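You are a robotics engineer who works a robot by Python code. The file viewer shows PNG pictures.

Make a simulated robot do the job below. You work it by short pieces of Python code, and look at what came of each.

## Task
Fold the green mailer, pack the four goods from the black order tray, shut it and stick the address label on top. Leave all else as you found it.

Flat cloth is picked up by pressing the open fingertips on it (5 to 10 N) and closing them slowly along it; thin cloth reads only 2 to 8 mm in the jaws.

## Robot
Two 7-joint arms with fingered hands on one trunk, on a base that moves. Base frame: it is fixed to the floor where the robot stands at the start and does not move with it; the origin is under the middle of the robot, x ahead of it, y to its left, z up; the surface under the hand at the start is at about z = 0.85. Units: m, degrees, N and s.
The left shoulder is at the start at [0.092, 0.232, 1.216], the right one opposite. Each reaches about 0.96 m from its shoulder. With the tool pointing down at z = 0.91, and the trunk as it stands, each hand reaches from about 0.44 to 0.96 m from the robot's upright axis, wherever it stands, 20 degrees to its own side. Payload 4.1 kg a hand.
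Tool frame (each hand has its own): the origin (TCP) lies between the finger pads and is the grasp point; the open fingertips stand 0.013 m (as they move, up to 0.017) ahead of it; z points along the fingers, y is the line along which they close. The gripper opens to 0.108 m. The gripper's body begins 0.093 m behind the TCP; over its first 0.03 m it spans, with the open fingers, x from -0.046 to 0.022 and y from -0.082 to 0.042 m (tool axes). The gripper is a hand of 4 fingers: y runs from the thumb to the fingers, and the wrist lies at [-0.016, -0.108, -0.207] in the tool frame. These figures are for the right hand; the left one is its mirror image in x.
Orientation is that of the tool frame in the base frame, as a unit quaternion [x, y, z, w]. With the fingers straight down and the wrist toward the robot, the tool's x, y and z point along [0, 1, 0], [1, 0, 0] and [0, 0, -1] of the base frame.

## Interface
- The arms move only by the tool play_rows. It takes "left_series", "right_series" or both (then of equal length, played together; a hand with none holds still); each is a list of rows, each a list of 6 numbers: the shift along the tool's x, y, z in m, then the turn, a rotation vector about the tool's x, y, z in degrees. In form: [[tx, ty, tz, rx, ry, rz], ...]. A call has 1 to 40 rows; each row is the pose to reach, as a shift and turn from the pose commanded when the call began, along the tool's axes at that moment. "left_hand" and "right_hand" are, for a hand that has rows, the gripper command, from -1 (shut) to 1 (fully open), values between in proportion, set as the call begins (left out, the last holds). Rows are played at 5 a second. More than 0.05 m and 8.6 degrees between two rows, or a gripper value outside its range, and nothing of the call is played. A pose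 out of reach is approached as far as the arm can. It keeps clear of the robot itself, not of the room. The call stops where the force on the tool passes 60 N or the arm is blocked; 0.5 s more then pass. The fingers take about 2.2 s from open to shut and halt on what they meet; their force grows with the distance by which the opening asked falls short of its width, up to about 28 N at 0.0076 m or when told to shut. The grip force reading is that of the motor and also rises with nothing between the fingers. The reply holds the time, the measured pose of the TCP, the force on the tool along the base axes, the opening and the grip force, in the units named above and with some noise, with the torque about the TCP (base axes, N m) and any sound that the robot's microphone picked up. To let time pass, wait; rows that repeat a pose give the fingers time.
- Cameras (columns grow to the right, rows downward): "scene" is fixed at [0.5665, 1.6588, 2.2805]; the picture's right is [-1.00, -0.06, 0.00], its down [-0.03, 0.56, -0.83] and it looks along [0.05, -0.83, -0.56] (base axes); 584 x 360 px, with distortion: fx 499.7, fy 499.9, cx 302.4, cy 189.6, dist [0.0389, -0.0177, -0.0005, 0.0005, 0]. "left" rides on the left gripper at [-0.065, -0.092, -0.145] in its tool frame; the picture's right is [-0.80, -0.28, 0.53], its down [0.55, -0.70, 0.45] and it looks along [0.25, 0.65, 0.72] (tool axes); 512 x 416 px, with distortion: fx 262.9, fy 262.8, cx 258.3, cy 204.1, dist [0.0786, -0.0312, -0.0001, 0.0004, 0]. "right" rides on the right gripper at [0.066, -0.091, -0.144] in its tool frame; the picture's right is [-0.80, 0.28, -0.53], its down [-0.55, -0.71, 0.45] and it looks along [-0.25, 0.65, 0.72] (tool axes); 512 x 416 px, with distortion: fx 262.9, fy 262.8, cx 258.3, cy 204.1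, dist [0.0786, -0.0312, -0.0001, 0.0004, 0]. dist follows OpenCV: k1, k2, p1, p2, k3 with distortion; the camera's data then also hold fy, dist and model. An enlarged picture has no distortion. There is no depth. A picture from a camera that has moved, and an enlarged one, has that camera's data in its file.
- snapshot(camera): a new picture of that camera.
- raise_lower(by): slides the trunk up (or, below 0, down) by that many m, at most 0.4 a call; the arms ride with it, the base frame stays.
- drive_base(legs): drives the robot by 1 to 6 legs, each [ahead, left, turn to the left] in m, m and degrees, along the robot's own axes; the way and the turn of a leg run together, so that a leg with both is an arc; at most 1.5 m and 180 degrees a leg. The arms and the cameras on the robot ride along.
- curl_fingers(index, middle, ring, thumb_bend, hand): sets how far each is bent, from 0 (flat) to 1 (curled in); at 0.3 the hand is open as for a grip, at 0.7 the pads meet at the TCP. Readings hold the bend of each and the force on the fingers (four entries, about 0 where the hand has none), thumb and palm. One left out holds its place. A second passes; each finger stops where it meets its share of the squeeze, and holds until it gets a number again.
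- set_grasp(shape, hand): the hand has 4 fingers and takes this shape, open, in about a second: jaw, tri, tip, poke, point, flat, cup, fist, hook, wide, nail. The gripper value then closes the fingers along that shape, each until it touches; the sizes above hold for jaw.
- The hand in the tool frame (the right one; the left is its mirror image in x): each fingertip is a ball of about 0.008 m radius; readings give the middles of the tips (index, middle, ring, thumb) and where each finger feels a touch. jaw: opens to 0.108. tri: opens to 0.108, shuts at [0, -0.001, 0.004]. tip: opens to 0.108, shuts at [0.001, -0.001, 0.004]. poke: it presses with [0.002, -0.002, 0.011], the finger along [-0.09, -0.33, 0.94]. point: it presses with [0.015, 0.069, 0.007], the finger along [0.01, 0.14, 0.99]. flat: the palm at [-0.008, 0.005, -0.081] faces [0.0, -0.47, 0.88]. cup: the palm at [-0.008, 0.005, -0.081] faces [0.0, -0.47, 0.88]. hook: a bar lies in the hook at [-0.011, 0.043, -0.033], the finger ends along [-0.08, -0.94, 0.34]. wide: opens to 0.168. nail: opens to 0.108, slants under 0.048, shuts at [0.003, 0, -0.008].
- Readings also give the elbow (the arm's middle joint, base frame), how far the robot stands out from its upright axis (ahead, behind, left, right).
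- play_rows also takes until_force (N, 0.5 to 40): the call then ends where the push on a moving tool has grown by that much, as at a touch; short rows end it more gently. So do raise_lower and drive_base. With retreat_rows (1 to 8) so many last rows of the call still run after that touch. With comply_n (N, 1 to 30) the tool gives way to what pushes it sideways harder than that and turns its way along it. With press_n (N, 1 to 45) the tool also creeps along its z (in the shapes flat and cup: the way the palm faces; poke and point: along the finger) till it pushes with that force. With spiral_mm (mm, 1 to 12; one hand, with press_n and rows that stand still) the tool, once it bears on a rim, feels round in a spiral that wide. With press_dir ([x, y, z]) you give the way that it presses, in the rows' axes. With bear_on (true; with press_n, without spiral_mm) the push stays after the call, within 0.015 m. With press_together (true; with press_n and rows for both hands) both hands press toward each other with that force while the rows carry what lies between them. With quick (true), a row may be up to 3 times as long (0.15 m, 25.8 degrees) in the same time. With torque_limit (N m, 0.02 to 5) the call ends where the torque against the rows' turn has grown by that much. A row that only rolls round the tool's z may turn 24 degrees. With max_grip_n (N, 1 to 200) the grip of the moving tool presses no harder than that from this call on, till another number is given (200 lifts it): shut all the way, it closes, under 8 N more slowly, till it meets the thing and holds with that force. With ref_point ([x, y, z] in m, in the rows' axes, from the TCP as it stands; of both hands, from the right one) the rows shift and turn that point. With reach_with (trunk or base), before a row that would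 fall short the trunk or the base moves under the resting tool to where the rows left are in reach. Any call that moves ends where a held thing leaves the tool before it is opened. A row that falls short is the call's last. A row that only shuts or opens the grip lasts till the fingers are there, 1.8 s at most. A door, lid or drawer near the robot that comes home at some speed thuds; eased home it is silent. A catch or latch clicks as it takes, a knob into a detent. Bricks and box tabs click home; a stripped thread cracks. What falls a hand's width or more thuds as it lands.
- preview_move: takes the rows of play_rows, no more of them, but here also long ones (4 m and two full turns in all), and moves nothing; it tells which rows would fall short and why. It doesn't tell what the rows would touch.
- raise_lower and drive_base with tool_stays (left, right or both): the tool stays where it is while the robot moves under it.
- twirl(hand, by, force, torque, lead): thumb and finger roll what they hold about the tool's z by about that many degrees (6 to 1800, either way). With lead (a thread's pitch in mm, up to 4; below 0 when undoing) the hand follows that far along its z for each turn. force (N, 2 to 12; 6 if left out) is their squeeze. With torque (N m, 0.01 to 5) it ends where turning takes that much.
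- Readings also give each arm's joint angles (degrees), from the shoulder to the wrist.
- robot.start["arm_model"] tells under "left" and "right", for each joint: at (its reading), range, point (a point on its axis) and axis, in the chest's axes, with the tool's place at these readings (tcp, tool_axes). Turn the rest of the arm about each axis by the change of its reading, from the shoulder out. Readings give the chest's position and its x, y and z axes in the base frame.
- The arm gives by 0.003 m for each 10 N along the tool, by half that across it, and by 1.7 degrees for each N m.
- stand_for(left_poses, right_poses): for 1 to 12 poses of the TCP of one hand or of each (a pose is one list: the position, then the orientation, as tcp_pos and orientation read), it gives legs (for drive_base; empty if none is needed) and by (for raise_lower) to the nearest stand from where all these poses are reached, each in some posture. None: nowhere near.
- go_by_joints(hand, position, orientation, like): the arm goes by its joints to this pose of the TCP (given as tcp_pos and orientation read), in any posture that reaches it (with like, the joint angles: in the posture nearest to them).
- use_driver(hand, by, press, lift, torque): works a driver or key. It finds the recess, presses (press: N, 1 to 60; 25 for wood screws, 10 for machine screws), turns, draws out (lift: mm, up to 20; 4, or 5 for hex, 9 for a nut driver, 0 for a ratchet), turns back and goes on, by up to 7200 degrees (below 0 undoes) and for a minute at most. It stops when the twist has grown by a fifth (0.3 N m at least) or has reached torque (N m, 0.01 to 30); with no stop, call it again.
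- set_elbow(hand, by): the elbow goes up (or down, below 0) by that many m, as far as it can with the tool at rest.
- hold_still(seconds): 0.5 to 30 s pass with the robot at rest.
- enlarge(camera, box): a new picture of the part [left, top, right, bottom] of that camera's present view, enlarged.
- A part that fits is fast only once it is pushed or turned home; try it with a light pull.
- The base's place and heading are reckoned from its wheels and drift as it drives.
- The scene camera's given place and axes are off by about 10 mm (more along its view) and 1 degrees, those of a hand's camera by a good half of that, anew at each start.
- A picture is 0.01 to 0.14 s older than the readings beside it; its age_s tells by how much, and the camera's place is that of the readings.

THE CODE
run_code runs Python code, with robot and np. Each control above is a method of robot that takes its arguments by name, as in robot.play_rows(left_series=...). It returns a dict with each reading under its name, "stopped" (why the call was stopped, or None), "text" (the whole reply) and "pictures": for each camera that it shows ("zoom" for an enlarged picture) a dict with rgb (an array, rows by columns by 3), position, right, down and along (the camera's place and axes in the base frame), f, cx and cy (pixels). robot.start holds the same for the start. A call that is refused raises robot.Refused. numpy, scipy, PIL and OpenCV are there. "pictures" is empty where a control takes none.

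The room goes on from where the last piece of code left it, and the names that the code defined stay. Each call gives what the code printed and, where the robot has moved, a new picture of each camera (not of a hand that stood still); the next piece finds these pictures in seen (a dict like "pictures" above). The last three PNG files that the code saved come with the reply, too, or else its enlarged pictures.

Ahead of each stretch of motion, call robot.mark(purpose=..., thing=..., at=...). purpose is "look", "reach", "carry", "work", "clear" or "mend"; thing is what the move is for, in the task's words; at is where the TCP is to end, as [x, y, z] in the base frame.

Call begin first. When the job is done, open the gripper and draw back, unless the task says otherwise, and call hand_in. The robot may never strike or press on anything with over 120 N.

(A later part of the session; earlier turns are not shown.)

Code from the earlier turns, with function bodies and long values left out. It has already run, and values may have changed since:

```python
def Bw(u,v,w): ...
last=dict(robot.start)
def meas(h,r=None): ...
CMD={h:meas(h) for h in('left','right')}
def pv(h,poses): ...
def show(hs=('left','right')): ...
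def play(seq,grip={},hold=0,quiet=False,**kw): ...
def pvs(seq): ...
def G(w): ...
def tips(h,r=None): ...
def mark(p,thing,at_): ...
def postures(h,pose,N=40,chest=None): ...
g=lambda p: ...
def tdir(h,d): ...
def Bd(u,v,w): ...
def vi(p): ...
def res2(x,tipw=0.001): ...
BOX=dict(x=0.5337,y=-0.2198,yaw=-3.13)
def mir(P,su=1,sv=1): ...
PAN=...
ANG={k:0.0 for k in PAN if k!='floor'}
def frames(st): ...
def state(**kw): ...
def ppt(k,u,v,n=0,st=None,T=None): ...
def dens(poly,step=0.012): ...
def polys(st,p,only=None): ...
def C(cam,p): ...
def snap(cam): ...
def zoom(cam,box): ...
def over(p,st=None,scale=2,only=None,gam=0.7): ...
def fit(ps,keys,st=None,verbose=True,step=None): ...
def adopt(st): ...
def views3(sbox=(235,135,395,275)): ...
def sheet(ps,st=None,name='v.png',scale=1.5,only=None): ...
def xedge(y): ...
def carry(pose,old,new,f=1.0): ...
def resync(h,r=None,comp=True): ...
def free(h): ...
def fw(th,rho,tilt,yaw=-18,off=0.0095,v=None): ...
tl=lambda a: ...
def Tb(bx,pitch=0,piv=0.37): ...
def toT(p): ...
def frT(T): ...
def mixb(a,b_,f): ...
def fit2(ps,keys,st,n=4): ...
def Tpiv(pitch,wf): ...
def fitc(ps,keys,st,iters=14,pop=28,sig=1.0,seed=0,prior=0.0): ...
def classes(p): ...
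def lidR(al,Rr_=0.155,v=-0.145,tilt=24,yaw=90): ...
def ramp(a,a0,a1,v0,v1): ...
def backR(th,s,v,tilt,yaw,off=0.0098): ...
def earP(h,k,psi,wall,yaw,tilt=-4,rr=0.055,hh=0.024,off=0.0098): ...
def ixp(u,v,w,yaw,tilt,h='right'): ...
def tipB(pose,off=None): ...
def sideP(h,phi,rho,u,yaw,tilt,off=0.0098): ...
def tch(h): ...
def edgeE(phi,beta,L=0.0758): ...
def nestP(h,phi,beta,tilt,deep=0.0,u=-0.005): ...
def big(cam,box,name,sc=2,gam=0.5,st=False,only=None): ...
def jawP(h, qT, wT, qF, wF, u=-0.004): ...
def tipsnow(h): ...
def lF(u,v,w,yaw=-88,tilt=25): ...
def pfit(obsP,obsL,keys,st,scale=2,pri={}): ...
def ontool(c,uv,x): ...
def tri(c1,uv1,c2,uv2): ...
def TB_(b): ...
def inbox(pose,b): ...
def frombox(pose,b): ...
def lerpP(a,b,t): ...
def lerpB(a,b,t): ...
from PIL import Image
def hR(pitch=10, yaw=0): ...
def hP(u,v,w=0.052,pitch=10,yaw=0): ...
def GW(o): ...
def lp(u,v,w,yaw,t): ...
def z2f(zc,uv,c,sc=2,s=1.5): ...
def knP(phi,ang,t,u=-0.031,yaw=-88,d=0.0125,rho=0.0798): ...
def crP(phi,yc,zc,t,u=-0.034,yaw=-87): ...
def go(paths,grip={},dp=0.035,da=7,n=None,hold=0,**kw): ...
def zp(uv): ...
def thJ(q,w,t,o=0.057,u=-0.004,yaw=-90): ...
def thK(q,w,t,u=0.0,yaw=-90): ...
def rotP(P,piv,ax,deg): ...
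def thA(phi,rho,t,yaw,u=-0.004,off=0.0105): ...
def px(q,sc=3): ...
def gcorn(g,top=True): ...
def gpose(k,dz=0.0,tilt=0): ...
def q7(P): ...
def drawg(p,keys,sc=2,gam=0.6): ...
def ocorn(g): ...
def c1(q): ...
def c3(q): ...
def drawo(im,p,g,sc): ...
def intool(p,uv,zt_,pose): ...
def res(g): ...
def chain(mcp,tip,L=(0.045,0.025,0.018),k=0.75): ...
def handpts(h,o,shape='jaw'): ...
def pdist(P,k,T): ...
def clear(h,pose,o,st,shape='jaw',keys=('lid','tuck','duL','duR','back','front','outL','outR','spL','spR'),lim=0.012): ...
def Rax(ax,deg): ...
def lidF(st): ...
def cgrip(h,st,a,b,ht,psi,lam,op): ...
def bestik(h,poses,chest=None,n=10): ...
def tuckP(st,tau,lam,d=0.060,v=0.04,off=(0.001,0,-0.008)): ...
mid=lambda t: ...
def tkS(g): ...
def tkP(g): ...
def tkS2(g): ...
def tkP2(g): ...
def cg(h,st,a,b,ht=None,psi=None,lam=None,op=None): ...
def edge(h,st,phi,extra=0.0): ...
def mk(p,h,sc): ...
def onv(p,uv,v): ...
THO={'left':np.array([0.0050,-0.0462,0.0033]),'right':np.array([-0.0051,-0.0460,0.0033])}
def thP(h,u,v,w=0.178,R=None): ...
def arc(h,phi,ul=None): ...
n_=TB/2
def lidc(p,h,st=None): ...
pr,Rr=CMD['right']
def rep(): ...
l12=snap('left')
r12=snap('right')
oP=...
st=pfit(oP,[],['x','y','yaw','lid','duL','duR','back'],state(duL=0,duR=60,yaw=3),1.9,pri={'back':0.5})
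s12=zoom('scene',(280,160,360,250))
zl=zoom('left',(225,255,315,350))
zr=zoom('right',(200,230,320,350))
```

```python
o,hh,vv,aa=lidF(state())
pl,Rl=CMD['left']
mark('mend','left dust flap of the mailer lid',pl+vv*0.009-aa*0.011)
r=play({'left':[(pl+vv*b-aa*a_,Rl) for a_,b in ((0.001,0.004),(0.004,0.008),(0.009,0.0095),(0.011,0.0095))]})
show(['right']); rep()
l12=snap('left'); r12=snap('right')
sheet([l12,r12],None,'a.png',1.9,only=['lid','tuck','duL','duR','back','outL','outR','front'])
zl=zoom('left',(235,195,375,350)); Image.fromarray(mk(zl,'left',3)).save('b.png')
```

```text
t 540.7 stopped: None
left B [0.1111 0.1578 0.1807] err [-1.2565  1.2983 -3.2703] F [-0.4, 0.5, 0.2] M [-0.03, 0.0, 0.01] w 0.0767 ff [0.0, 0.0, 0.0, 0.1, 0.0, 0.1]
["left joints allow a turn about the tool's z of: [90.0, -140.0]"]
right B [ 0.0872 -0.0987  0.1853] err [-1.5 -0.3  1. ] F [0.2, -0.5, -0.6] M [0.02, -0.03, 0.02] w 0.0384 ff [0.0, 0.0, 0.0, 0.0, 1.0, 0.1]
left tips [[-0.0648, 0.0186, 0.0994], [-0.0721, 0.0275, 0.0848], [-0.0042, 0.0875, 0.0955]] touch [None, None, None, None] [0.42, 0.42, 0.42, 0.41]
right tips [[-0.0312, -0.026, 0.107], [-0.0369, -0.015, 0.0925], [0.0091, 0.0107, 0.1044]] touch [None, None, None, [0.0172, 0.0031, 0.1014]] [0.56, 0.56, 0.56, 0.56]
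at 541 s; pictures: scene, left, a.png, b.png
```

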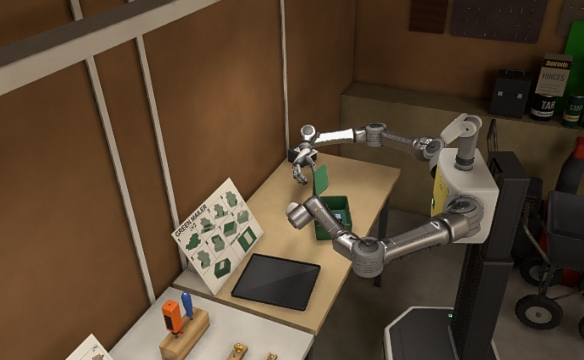

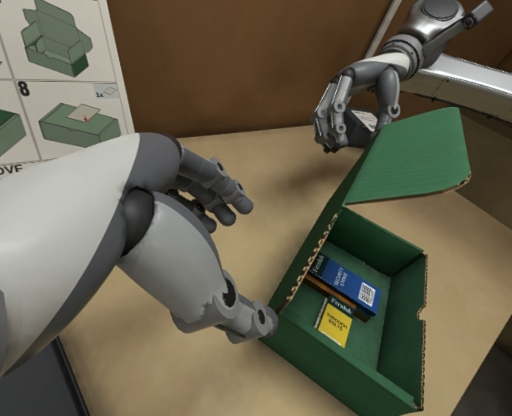

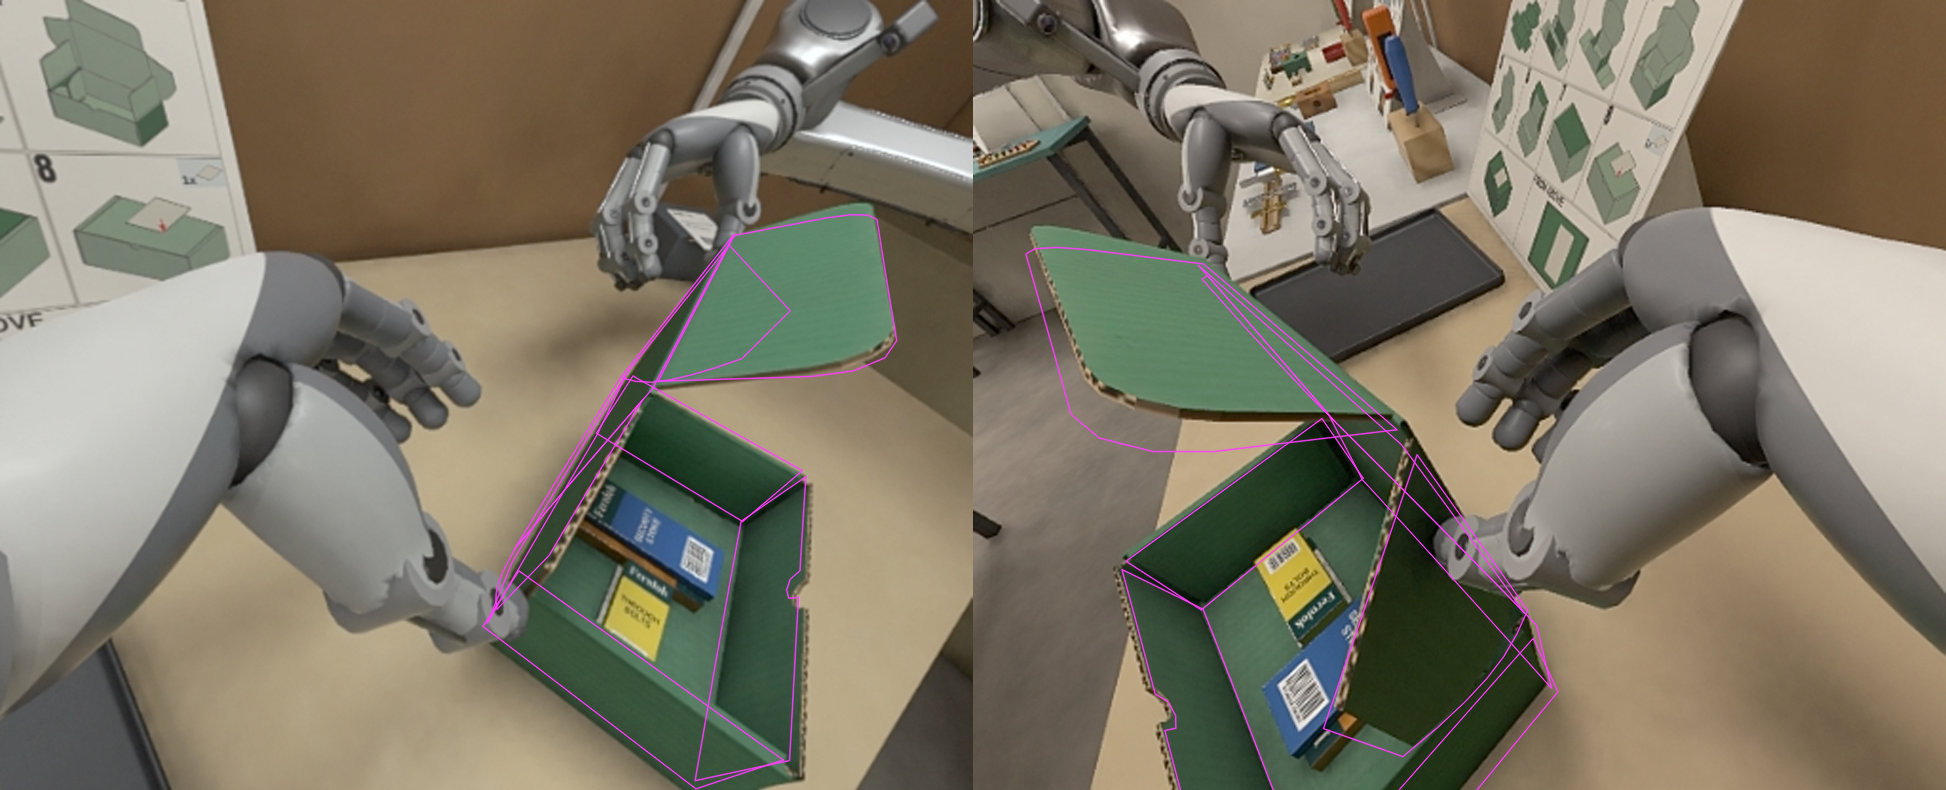

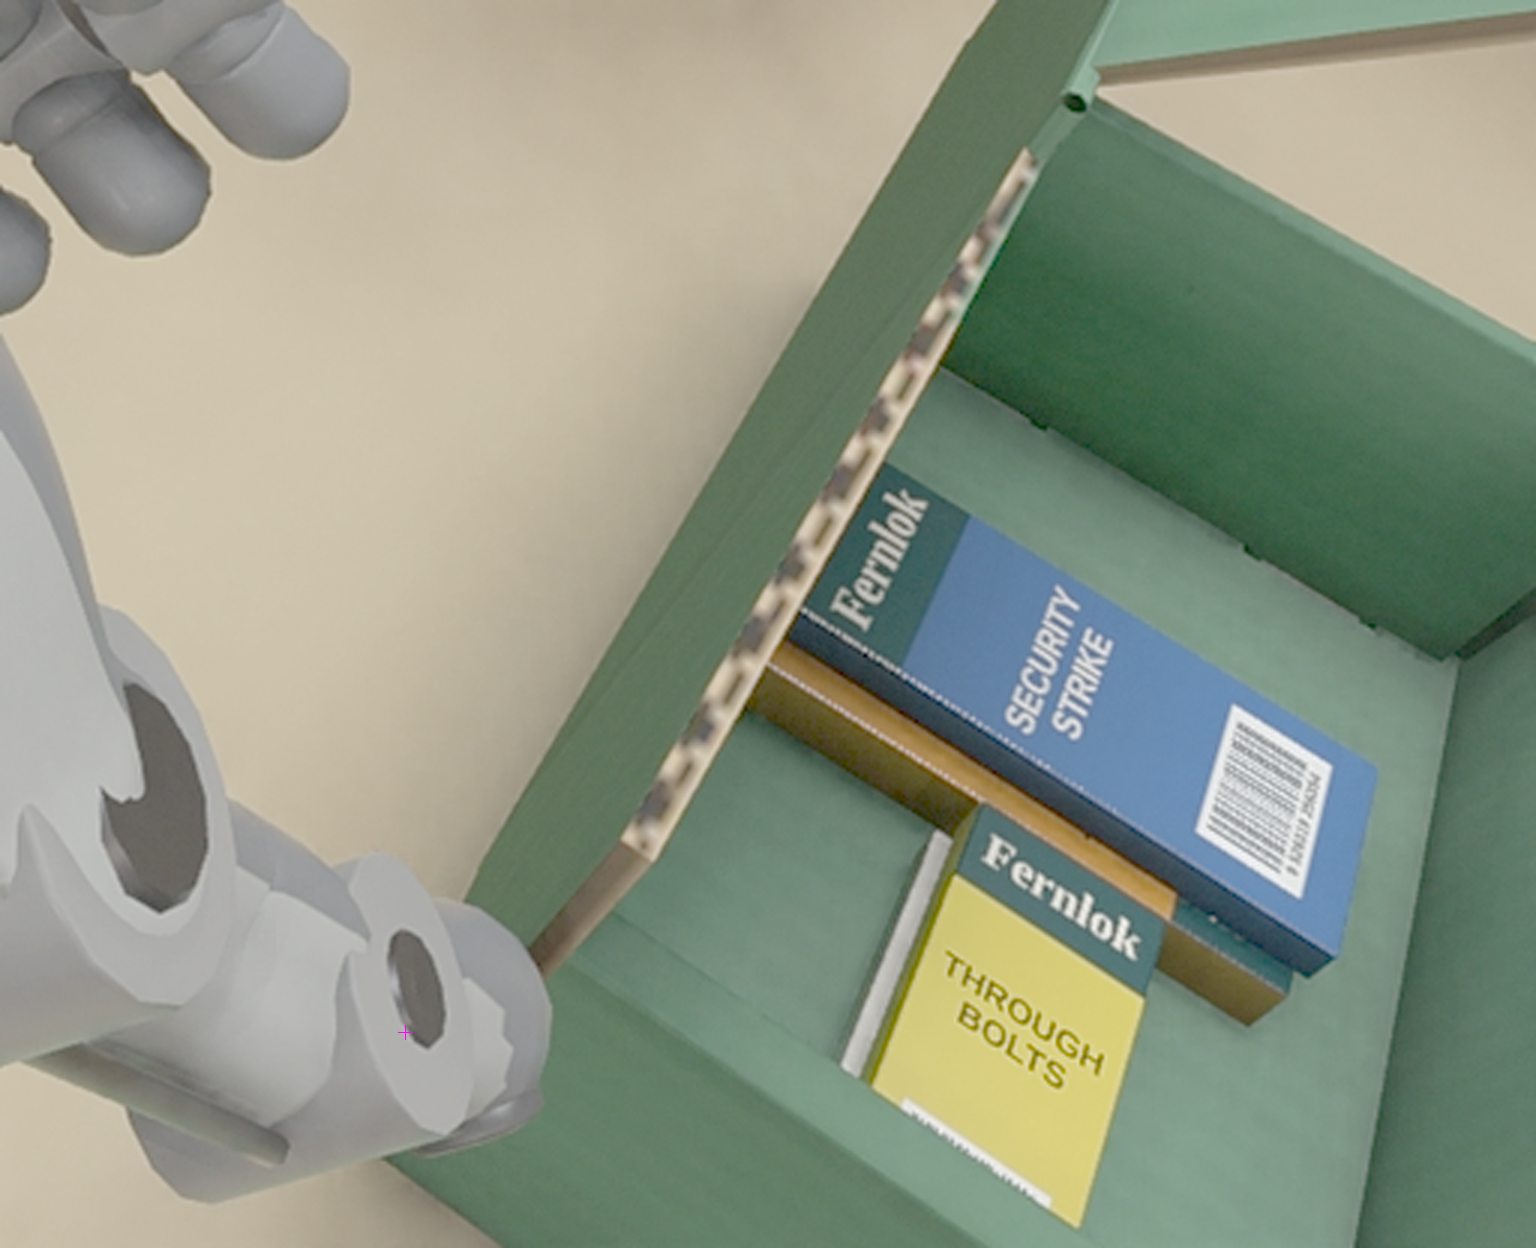

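```python
import inspect
print(BOX,ANG,THO)
for k in PAN: print(k,PAN[k])
cs=snap('scene'); cl=snap('left'); cr=snap('right')
sheet([cl,cr],state(),'v.png',1.9)
z=big('scene',(225,110,365,215),'s.png',2,0.6,st=state())
rep()
```

```text
{'x': 0.5482499575417247, 'y': -0.1963415716165256, 'yaw': 4.2799990534516645} {'front': 85.4, 'back': 84.93853765161992, 'lid': 10.209962967286447, 'tuck': 47, 'feL': 90, 'beL': 90, 'duL': 0.7770432871588426, 'outL': 90, 'spL': 90, 'inL': 91, 'feR': 90, 'beR': 90, 'duR': 69.16090100671123, 'outR': 90, 'spR': 90, 'inR': 91} {'left': array([ 0.005 , -0.0462,  0.0033]), 'right': array([-0.0051, -0.046 ,  0.0033])}
floor (None, None, [(-0.0755, -0.113), (0.0755, -0.113), (0.0755, 0.113), (-0.0755, 0.113)])
front ('floor', ((-0.0755, 0), (0, 1)), [(-0.0755, -0.1108), (-0.0755, 0.1108), (-0.1526, 0.1108), (-0.1526, 0.011), (-0.144, 0.008), (-0.1415, 0), (-0.144, -0.008), (-0.1526, -0.011), (-0.1526, -0.1108)])
back ('floor', ((0.0755, 0), (0, -1)), [(0.0755, -0.1108), (0.0755, 0.1108), (0.1535, 0.1108), (0.1535, -0.1108)])
lid ('back', ((0.1535, 0), (0, -1)), [(0.1535, -0.103), (0.1535, 0.103), (0.2987, 0.103), (0.2987, -0.103)])
tuck ('lid', ((0.2987, 0), (0, -1)), [(0.2987, -0.098), (0.2987, 0.098), (0.348, 0.098), (0.359, 0.095), (0.367, 0.087), (0.3705, 0.075), (0.3705, -0.075), (0.367, -0.087), (0.359, -0.095), (0.348, -0.098)])
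feL ('front', ((0, 0.11), (1, 0)), [(-0.0785, 0.11), (-0.0785, 0.1778), (-0.0815, 0.1808), (-0.1345, 0.1808), (-0.1475, 0.155), (-0.1505, 0.11)])
beL ('back', ((0, 0.11), (1, 0)), [(0.0785, 0.11), (0.0785, 0.1778), (0.0815, 0.1808), (0.1345, 0.1808), (0.1475, 0.155), (0.1505, 0.11)])
duL ('lid', ((0, 0.1025), (1, 0)), [(0.1555, 0.1025), (0.1575, 0.114), (0.163, 0.126), (0.1725, 0.1375), (0.185, 0.149), (0.2, 0.1605), (0.2167, 0.1717), (0.2669, 0.1716), (0.292, 0.1025)])
outL ('floor', ((0, 0.113), (1, 0)), [(-0.0755, 0.113), (0.0755, 0.113), (0.0755, 0.1928), (-0.0755, 0.1928)])
spL ('outL', ((0, 0.1928), (1, 0)), [(-0.0718, 0.1928), (0.0718, 0.1928), (0.0715, 0.1995), (-0.0715, 0.1995)])
inL ('spL', ((0, 0.1995), (1, 0)), [(-0.0715, 0.1995), (0.0715, 0.1995), (0.0683, 0.2753), (0.0545, 0.2753), (0.052, 0.2785), (0.0265, 0.2785), (0.024, 0.2753), (-0.024, 0.2753), (-0.0265, 0.2785), (-0.052, 0.2785), (-0.0545, 0.2753), (-0.0683, 0.2753)])
feR ('front', ((0, -0.11), (-1, 0)), [(-0.0785, -0.11), (-0.0785, -0.1778), (-0.0815, -0.1808), (-0.1345, -0.1808), (-0.1475, -0.155), (-0.1505, -0.11)])
beR ('back', ((0, -0.11), (-1, 0)), [(0.0785, -0.11), (0.0785, -0.1778), (0.0815, -0.1808), (0.1345, -0.1808), (0.1475, -0.155), (0.1505, -0.11)])
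duR ('lid', ((0, -0.1025), (-1, 0)), [(0.1555, -0.1025), (0.1575, -0.114), (0.163, -0.126), (0.1725, -0.1375), (0.185, -0.149), (0.2, -0.1605), (0.2167, -0.1717), (0.2669, -0.1716), (0.292, -0.1025)])
outR ('floor', ((0, -0.113), (-1, 0)), [(-0.0755, -0.113), (0.0755, -0.113), (0.0755, -0.1928), (-0.0755, -0.1928)])
spR ('outR', ((0, -0.1928), (-1, 0)), [(-0.0718, -0.1928), (0.0718, -0.1928), (0.0715, -0.1995), (-0.0715, -0.1995)])
inR ('spR', ((0, -0.1995), (-1, 0)), [(-0.0715, -0.1995), (0.0715, -0.1995), (0.0683, -0.2753), (0.0545, -0.2753), (0.052, -0.2785), (0.0265, -0.2785), (0.024, -0.2753), (-0.024, -0.2753), (-0.0265, -0.2785), (-0.052, -0.2785), (-0.0545, -0.2753), (-0.0683, -0.2753)])
left tips [[-0.0648, 0.0186, 0.0994], [-0.0721, 0.0275, 0.0848], [-0.0042, 0.0875, 0.0955]] touch [None, None, None, None] [0.42, 0.42, 0.42, 0.41]
right tips [[-0.0312, -0.026, 0.107], [-0.0369, -0.015, 0.0925], [0.0091, 0.0107, 0.1044]] touch [None, None, None, [0.0172, 0.0031, 0.1014]] [0.56, 0.56, 0.56, 0.56]
at 541 s; pictures: v.png, s.png
```

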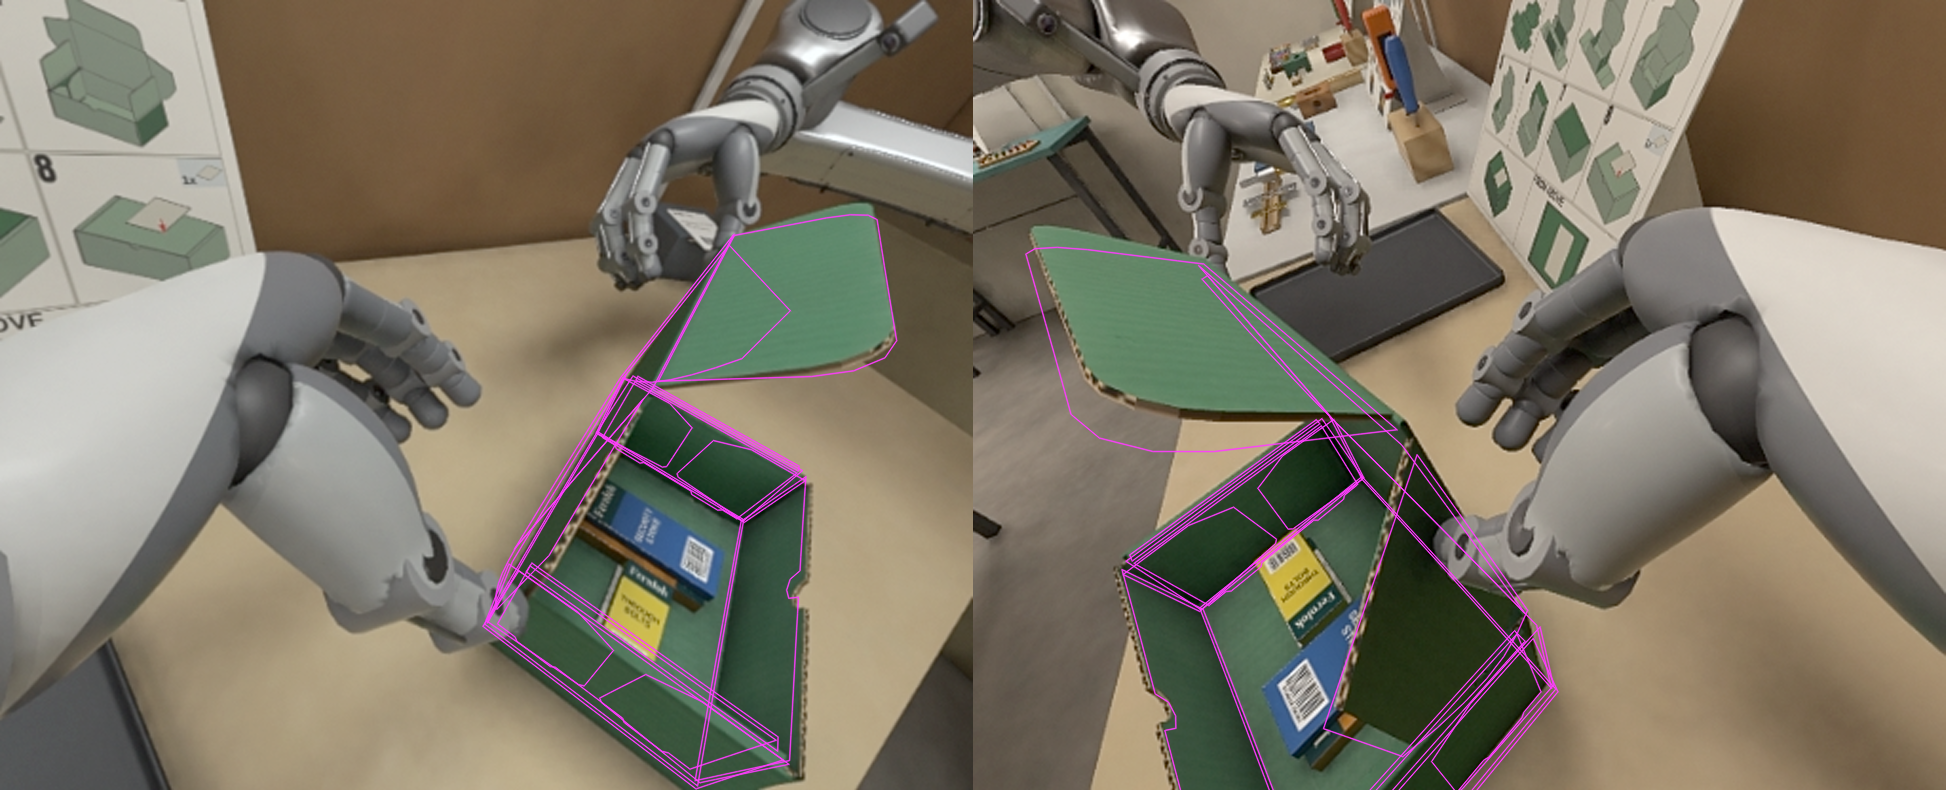

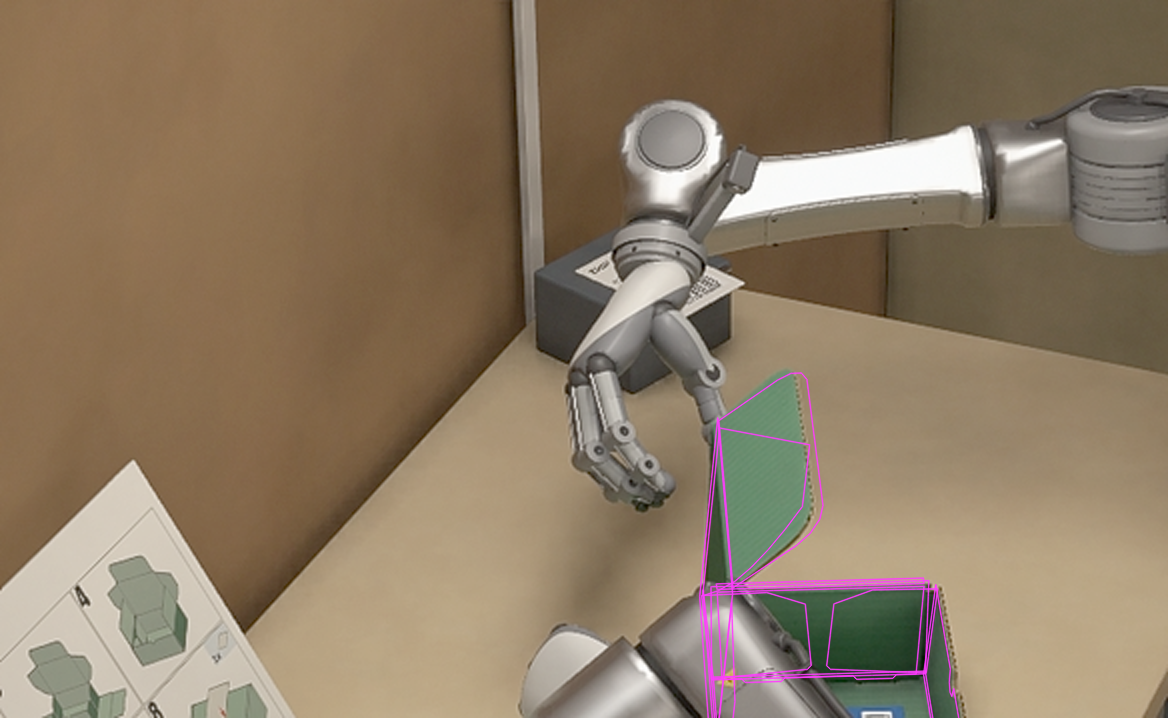

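```python
zl=big('left',(235,185,445,416),'a.png',2,0.55)
zr=big('right',(40,180,320,416),'b.png',2,0.5)
print(zl['rgb'].shape if isinstance(zl,dict) else zl.rgb.shape)
```

```text
(416, 512, 3)
at 541 s; pictures: a.png, b.png
```

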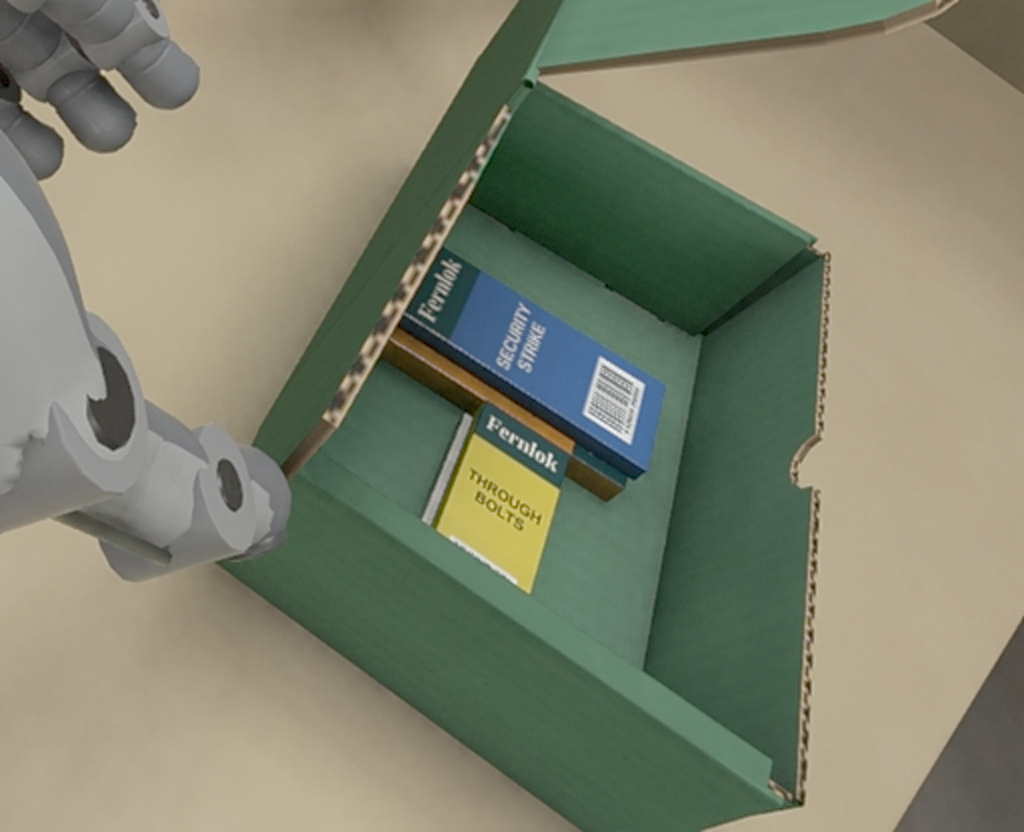

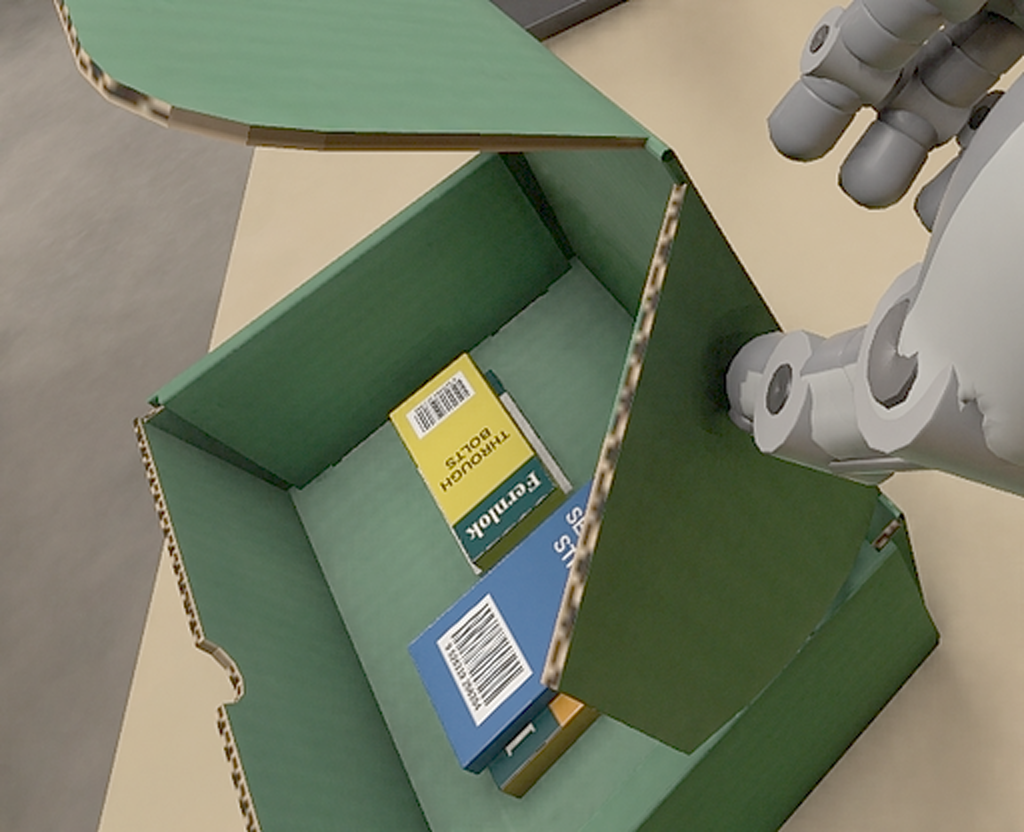

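```python
A=np.array
obs=[(zl,A([826,255.]),'front',(-0.1526,-0.1108,0)),(zl,A([800,803.]),'front',(-0.1526,0.1108,0)),
(zl,A([506,110.]),'duL',(0.292,0.1025,0)),(zl,A([330,421.]),'duL',(0.2669,0.1705,0)),
(zr,A([139,420.]),'front',(-0.1526,0.1108,0)),(zr,A([678,187.]),'duR',(0.292,-0.1025,0)),(zr,A([549,684.]),'duR',(0.2669,-0.1705,0)),(zr,A([688,752.]),'duR',(0.2167,-0.1705,0)),
(zr,A([248,136.]),'tuck',(0.348,-0.098,0)),(zl,A([830,38.]),'tuck',(0.348,0.098,0))]
st=pfit(obs,[],['x','y','yaw','lid','duL','duR','tuck'],state(),2)
stl=pfit([o for o in obs if o[0] is zl],[],['x','y','yaw','lid','duL','tuck'],state(),2)
str_=pfit([o for o in obs if o[0] is zr],[],['x','y','yaw','lid','duR','tuck'],state(),2)
for s in (st,stl): print(lidc(tips('left'),'left',s)[[0,3]])
for s in (st,str_): print(lidc(tips('right'),'right',s)[[0,3]])
show()
```

```text
{'x': 0.5453, 'y': -0.1886, 'yaw': 4.2187, 'lid': 9.5936, 'duL': 0.3089, 'duR': 59.5021, 'tuck': 40.055} [ -1.   1. -13.   7.   6.   7.  -7.  10.  -5.  -4. -24.   4.  -5.  14.  -3.   4.  45.   6.  -4.   8.]
{'x': 0.5436, 'y': -0.1914, 'yaw': 4.724, 'lid': 8.1717, 'duL': -0.0239, 'tuck': 42.2389} [ 2. -3. -1.  1.  7. -1. -1.  1. -6.  1.]
{'x': 0.5453, 'y': -0.1863, 'yaw': 4.2594, 'lid': 9.9315, 'duR': 57.8129, 'tuck': 40.7454} [ -6.  -8. -34.  -0.  -2.   8.   0.  -3.  34.   7.]
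[[-0.0659  0.0108  0.0999]
 [-0.0053  0.0797  0.0953]]
[[-0.0664  0.0122  0.1014]
 [-0.0065  0.0816  0.0952]]
[[-0.0325 -0.0181  0.1072]
 [ 0.0077  0.0186  0.1041]]
[[-0.0329 -0.0157  0.107 ]
 [ 0.0073  0.021   0.1041]]
left B [0.1111 0.1578 0.1807] err [-1.2565  1.2983 -3.2703] F [-0.4, 0.5, 0.2] M [-0.03, 0.0, 0.01] w 0.0767 ff [0.0, 0.0, 0.0, 0.1, 0.0, 0.1]
right B [ 0.0872 -0.0987  0.1853] err [-1.5 -0.3  1. ] F [0.2, -0.5, -0.6] M [0.02, -0.03, 0.02] w 0.0384 ff [0.0, 0.0, 0.0, 0.0, 1.0, 0.1]
at 541 s; pictures: none, as the robot has not moved
```

```python
s0=dict(stl); s0['duR']=60; s0['tuck']=41; adopt(s0)
o,hh,vv,aa=lidF(state())
c0=lidc(tips('left'),'left')[3]; P0=CMD['left']
def LP(a,b,h=None): return (P0[0]+aa*(a-c0[0])+vv*(b-c0[1])+hh*(0 if h is None else h-c0[2]),P0[1])
seq=[LP(-0.004,0.0795),LP(-0.0025,0.0772),LP(-0.002,0.0752),LP(-0.001,0.0735)]
for ph in (4,8,12,16,20,24,28,32,35):
    r_=np.radians(ph); seq.append(LP(-0.001+0.069*np.sin(r_)*0.88,0.0767-0.069*(1-np.cos(r_))-min(0.0032+ph*0.0002,0.0052)))
print([lidc(p[0]+P0[1]@np.array(last['left_fingertips'][3])+(meas('left')[0]-P0[0]),'left')[0].tolist() for p in seq])
print(pvs({'left':seq}))
print(clear('left',seq[-1],0.076,state(duL=35)))
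mark('work','left dust flap of the green mailer',seq[-1][0])
r=play({'left':seq},hold=1); rep(); show(['right'])
cl=snap('left'); cr=snap('right'); sheet([cl,cr],state(duL=35),'v.png',1.9)
```

```text
[[-0.0042, 0.0796, 0.0953], [-0.0027, 0.0773, 0.0953], [-0.0022, 0.0753, 0.0953], [-0.0012, 0.0736, 0.0953], [0.0031, 0.0727, 0.0953], [0.0073, 0.0714, 0.0953], [0.0115, 0.0701, 0.0953], [0.0156, 0.069, 0.0953], [0.0196, 0.0675, 0.0953], [0.0235, 0.0657, 0.0953], [0.0273, 0.0636, 0.0953], [0.031, 0.0612, 0.0953], [0.0337, 0.0592, 0.0953]]
['every row is in reach']
{'thT/duL': -1.3}
t 543.9 stopped: None
left B [0.0764 0.13   0.1804] err [-1.2846  2.3164 -1.3823] F [0.9, 1.5, 0.6] M [0.0, -0.03, -0.04] w 0.0729 ff [0.0, 0.0, 0.0, 0.0, 1.0, 0.1]
["left joints allow a turn about the tool's z of: [110.0, -150.0]"]
left tips [[-0.0261, -0.0094, 0.1033], [-0.0341, -0.0006, 0.089], [0.032, 0.0586, 0.098]] touch [None, None, None, [0.0328, 0.0497, 0.0985]] [0.42, 0.42, 0.42, 0.44]
right tips [[-0.0316, -0.0199, 0.1075], [-0.0377, -0.0088, 0.0931], [0.0086, 0.0155, 0.1038]] touch [None, None, None, None] [0.56, 0.56, 0.56, 0.56]
right B [ 0.0912 -0.1047  0.1849] err [-1.  -0.2  0.6] F [0.4, -0.4, -0.7] M [0.01, 0.0, -0.04] w 0.0377 ff [0.1, 0.1, 0.1, 0.0, 0.0, 0.0]
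at 544 s; pictures: scene, left, v.png
```

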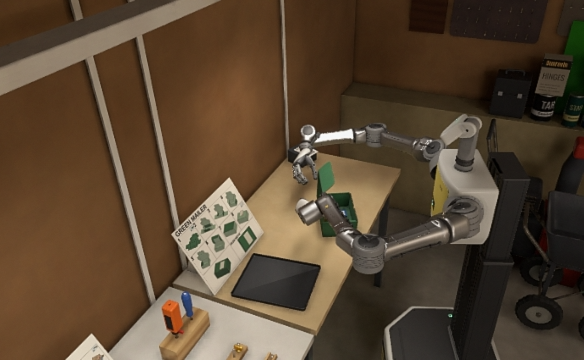

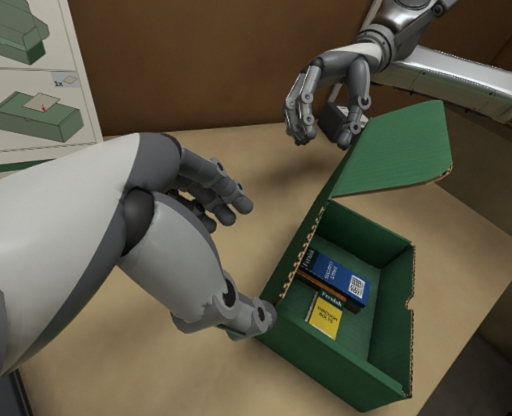

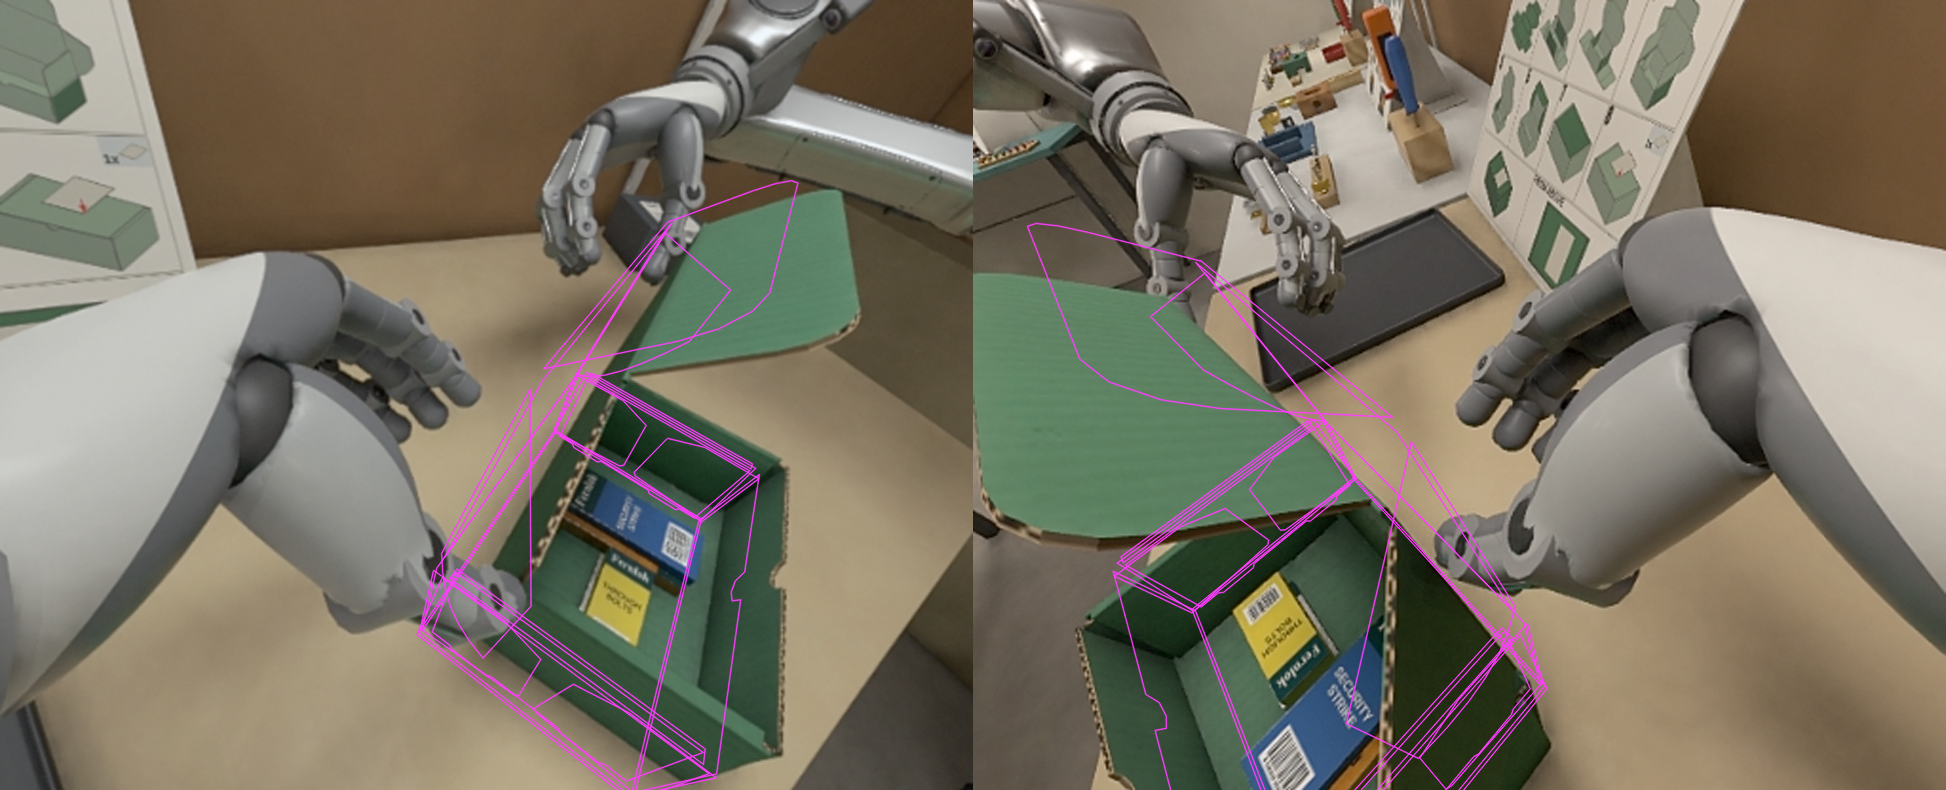

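```python
zl=big('left',(235,185,445,416),'a.png',2,0.55)
zr=big('right',(30,200,330,416),'b.png',2,0.5)
zs=big('scene',(280,135,400,245),'c.png',2,0.7)
```

```text
at 544 s; pictures: a.png, b.png, c.png
```

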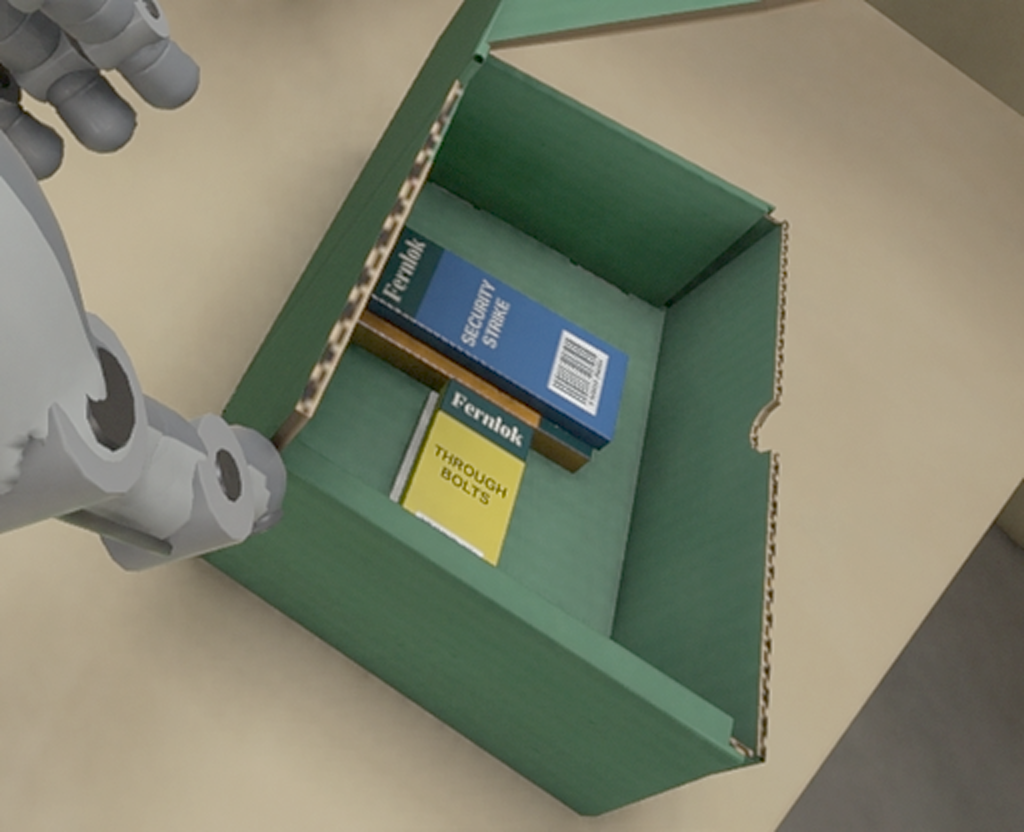

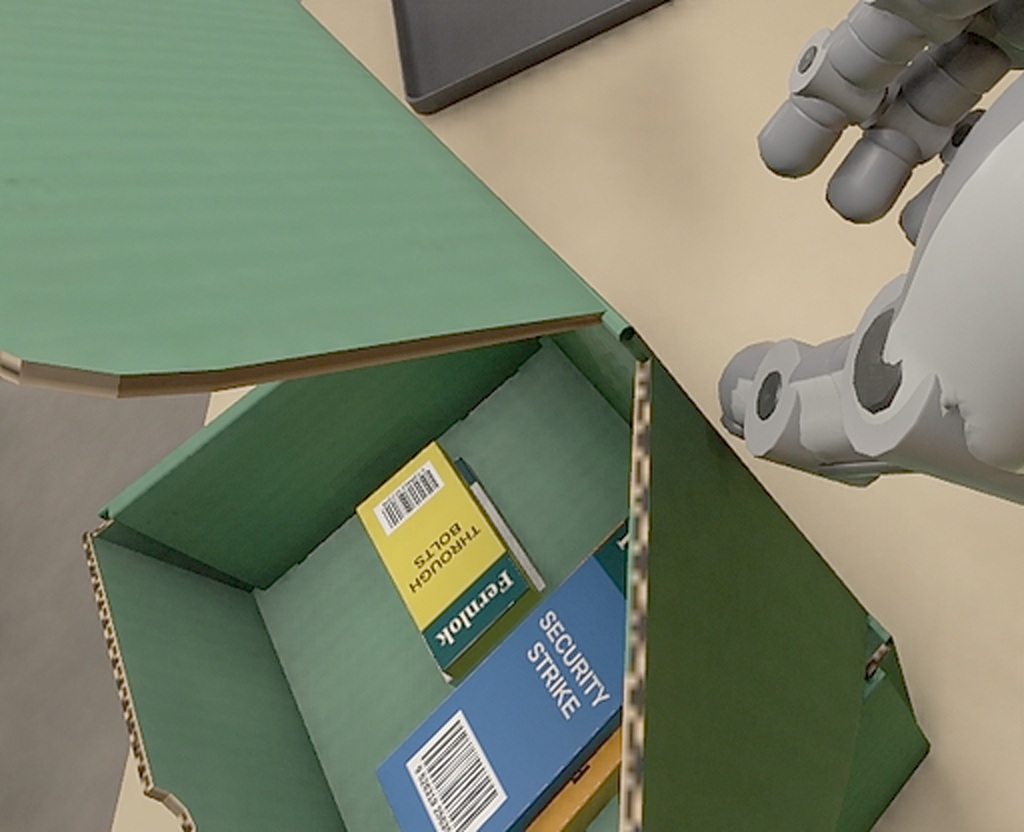

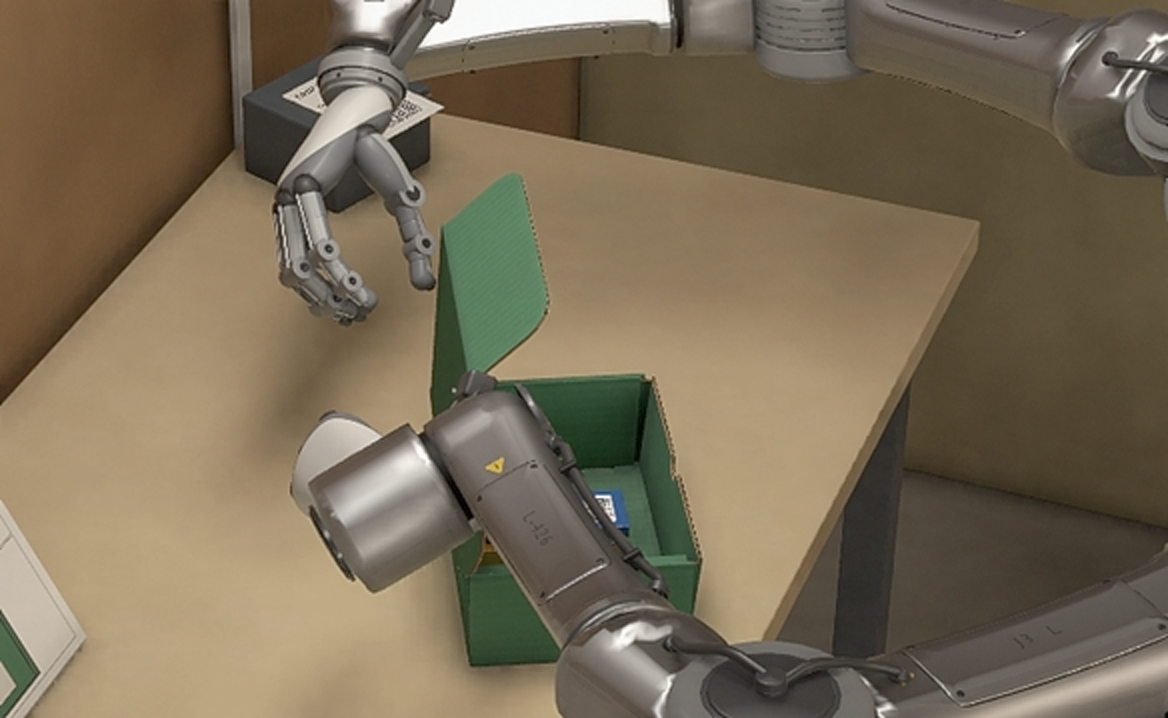

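```python
obs=[(zl,A([783,224.]),'front',(-0.1526,-0.1108,0)),(zl,A([762,760.]),'front',(-0.1526,0.1108,0)),
(zl,A([456,84.]),'duL',(0.292,0.1025,0)),(zl,A([303,411.]),'duL',(0.2669,0.1705,0)),(zl,A([590,815.]),'floor',(-0.0755,0.1145,-0.0013)),
(zr,A([87,537.]),'front',(-0.1526,0.1108,0)),(zr,A([643,361.]),'duR',(0.292,-0.1025,0)),(zr,A([930,746.]),'floor',(0.0755,-0.1145,-0.0013)),
(zr,A([120,386.]),'tuck',(0.348,-0.098,0))]
st=pfit(obs,[],['x','y','yaw','lid','duL','tuck'],state(),2)
stl=pfit([o for o in obs if o[0] is zl],[],['x','y','yaw','lid','duL'],state(),2)
str_=pfit([o for o in obs if o[0] is zr],[],['x','y','yaw','lid','tuck'],state(),2)
adopt(st); rep()
for v in (0.1145,-0.1145):
    p=Bw(-0.078,v,0); print(p,p[0]-xedge(p[1]))
```

```text
{'x': 0.5225, 'y': -0.215, 'yaw': 5.9827, 'lid': 9.956, 'duL': 2.5948, 'tuck': 39.4918} [  3.   5. -11.   9.  12.  14.  -7.  11. -15.   8.  -5.  -2. -30.  22.  -3.  14.  50.  11.]
{'x': 0.5213, 'y': -0.2182, 'yaw': 6.9209, 'lid': 7.2121, 'duL': 3.6832} [ 2. -2.  2. -1.  0. -1. -1.  1. -3.  0.]
{'x': 0.5235, 'y': -0.2127, 'yaw': 6.3373, 'lid': 10.9355, 'tuck': 39.2586} [ -5.  -7. -42.  14.  -6.   1.  40.   8.]
left tips [[-0.0547, 0.0096, 0.1003], [-0.0624, 0.0182, 0.0857], [0.0021, 0.0789, 0.0967]] touch [None, None, None, [0.003, 0.07, 0.0972]] [0.42, 0.42, 0.42, 0.44]
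right tips [[-0.0564, -0.0388, 0.1046], [-0.0618, -0.0277, 0.0901], [-0.0153, -0.0043, 0.1022]] touch [None, None, None, None] [0.56, 0.56, 0.56, 0.56]
[ 0.433  -0.1093  0.8495] 0.04330218548215381
[ 0.4568 -0.337   0.8495] 0.15075574378613704
at 544 s; pictures: none, as the robot has not moved
```

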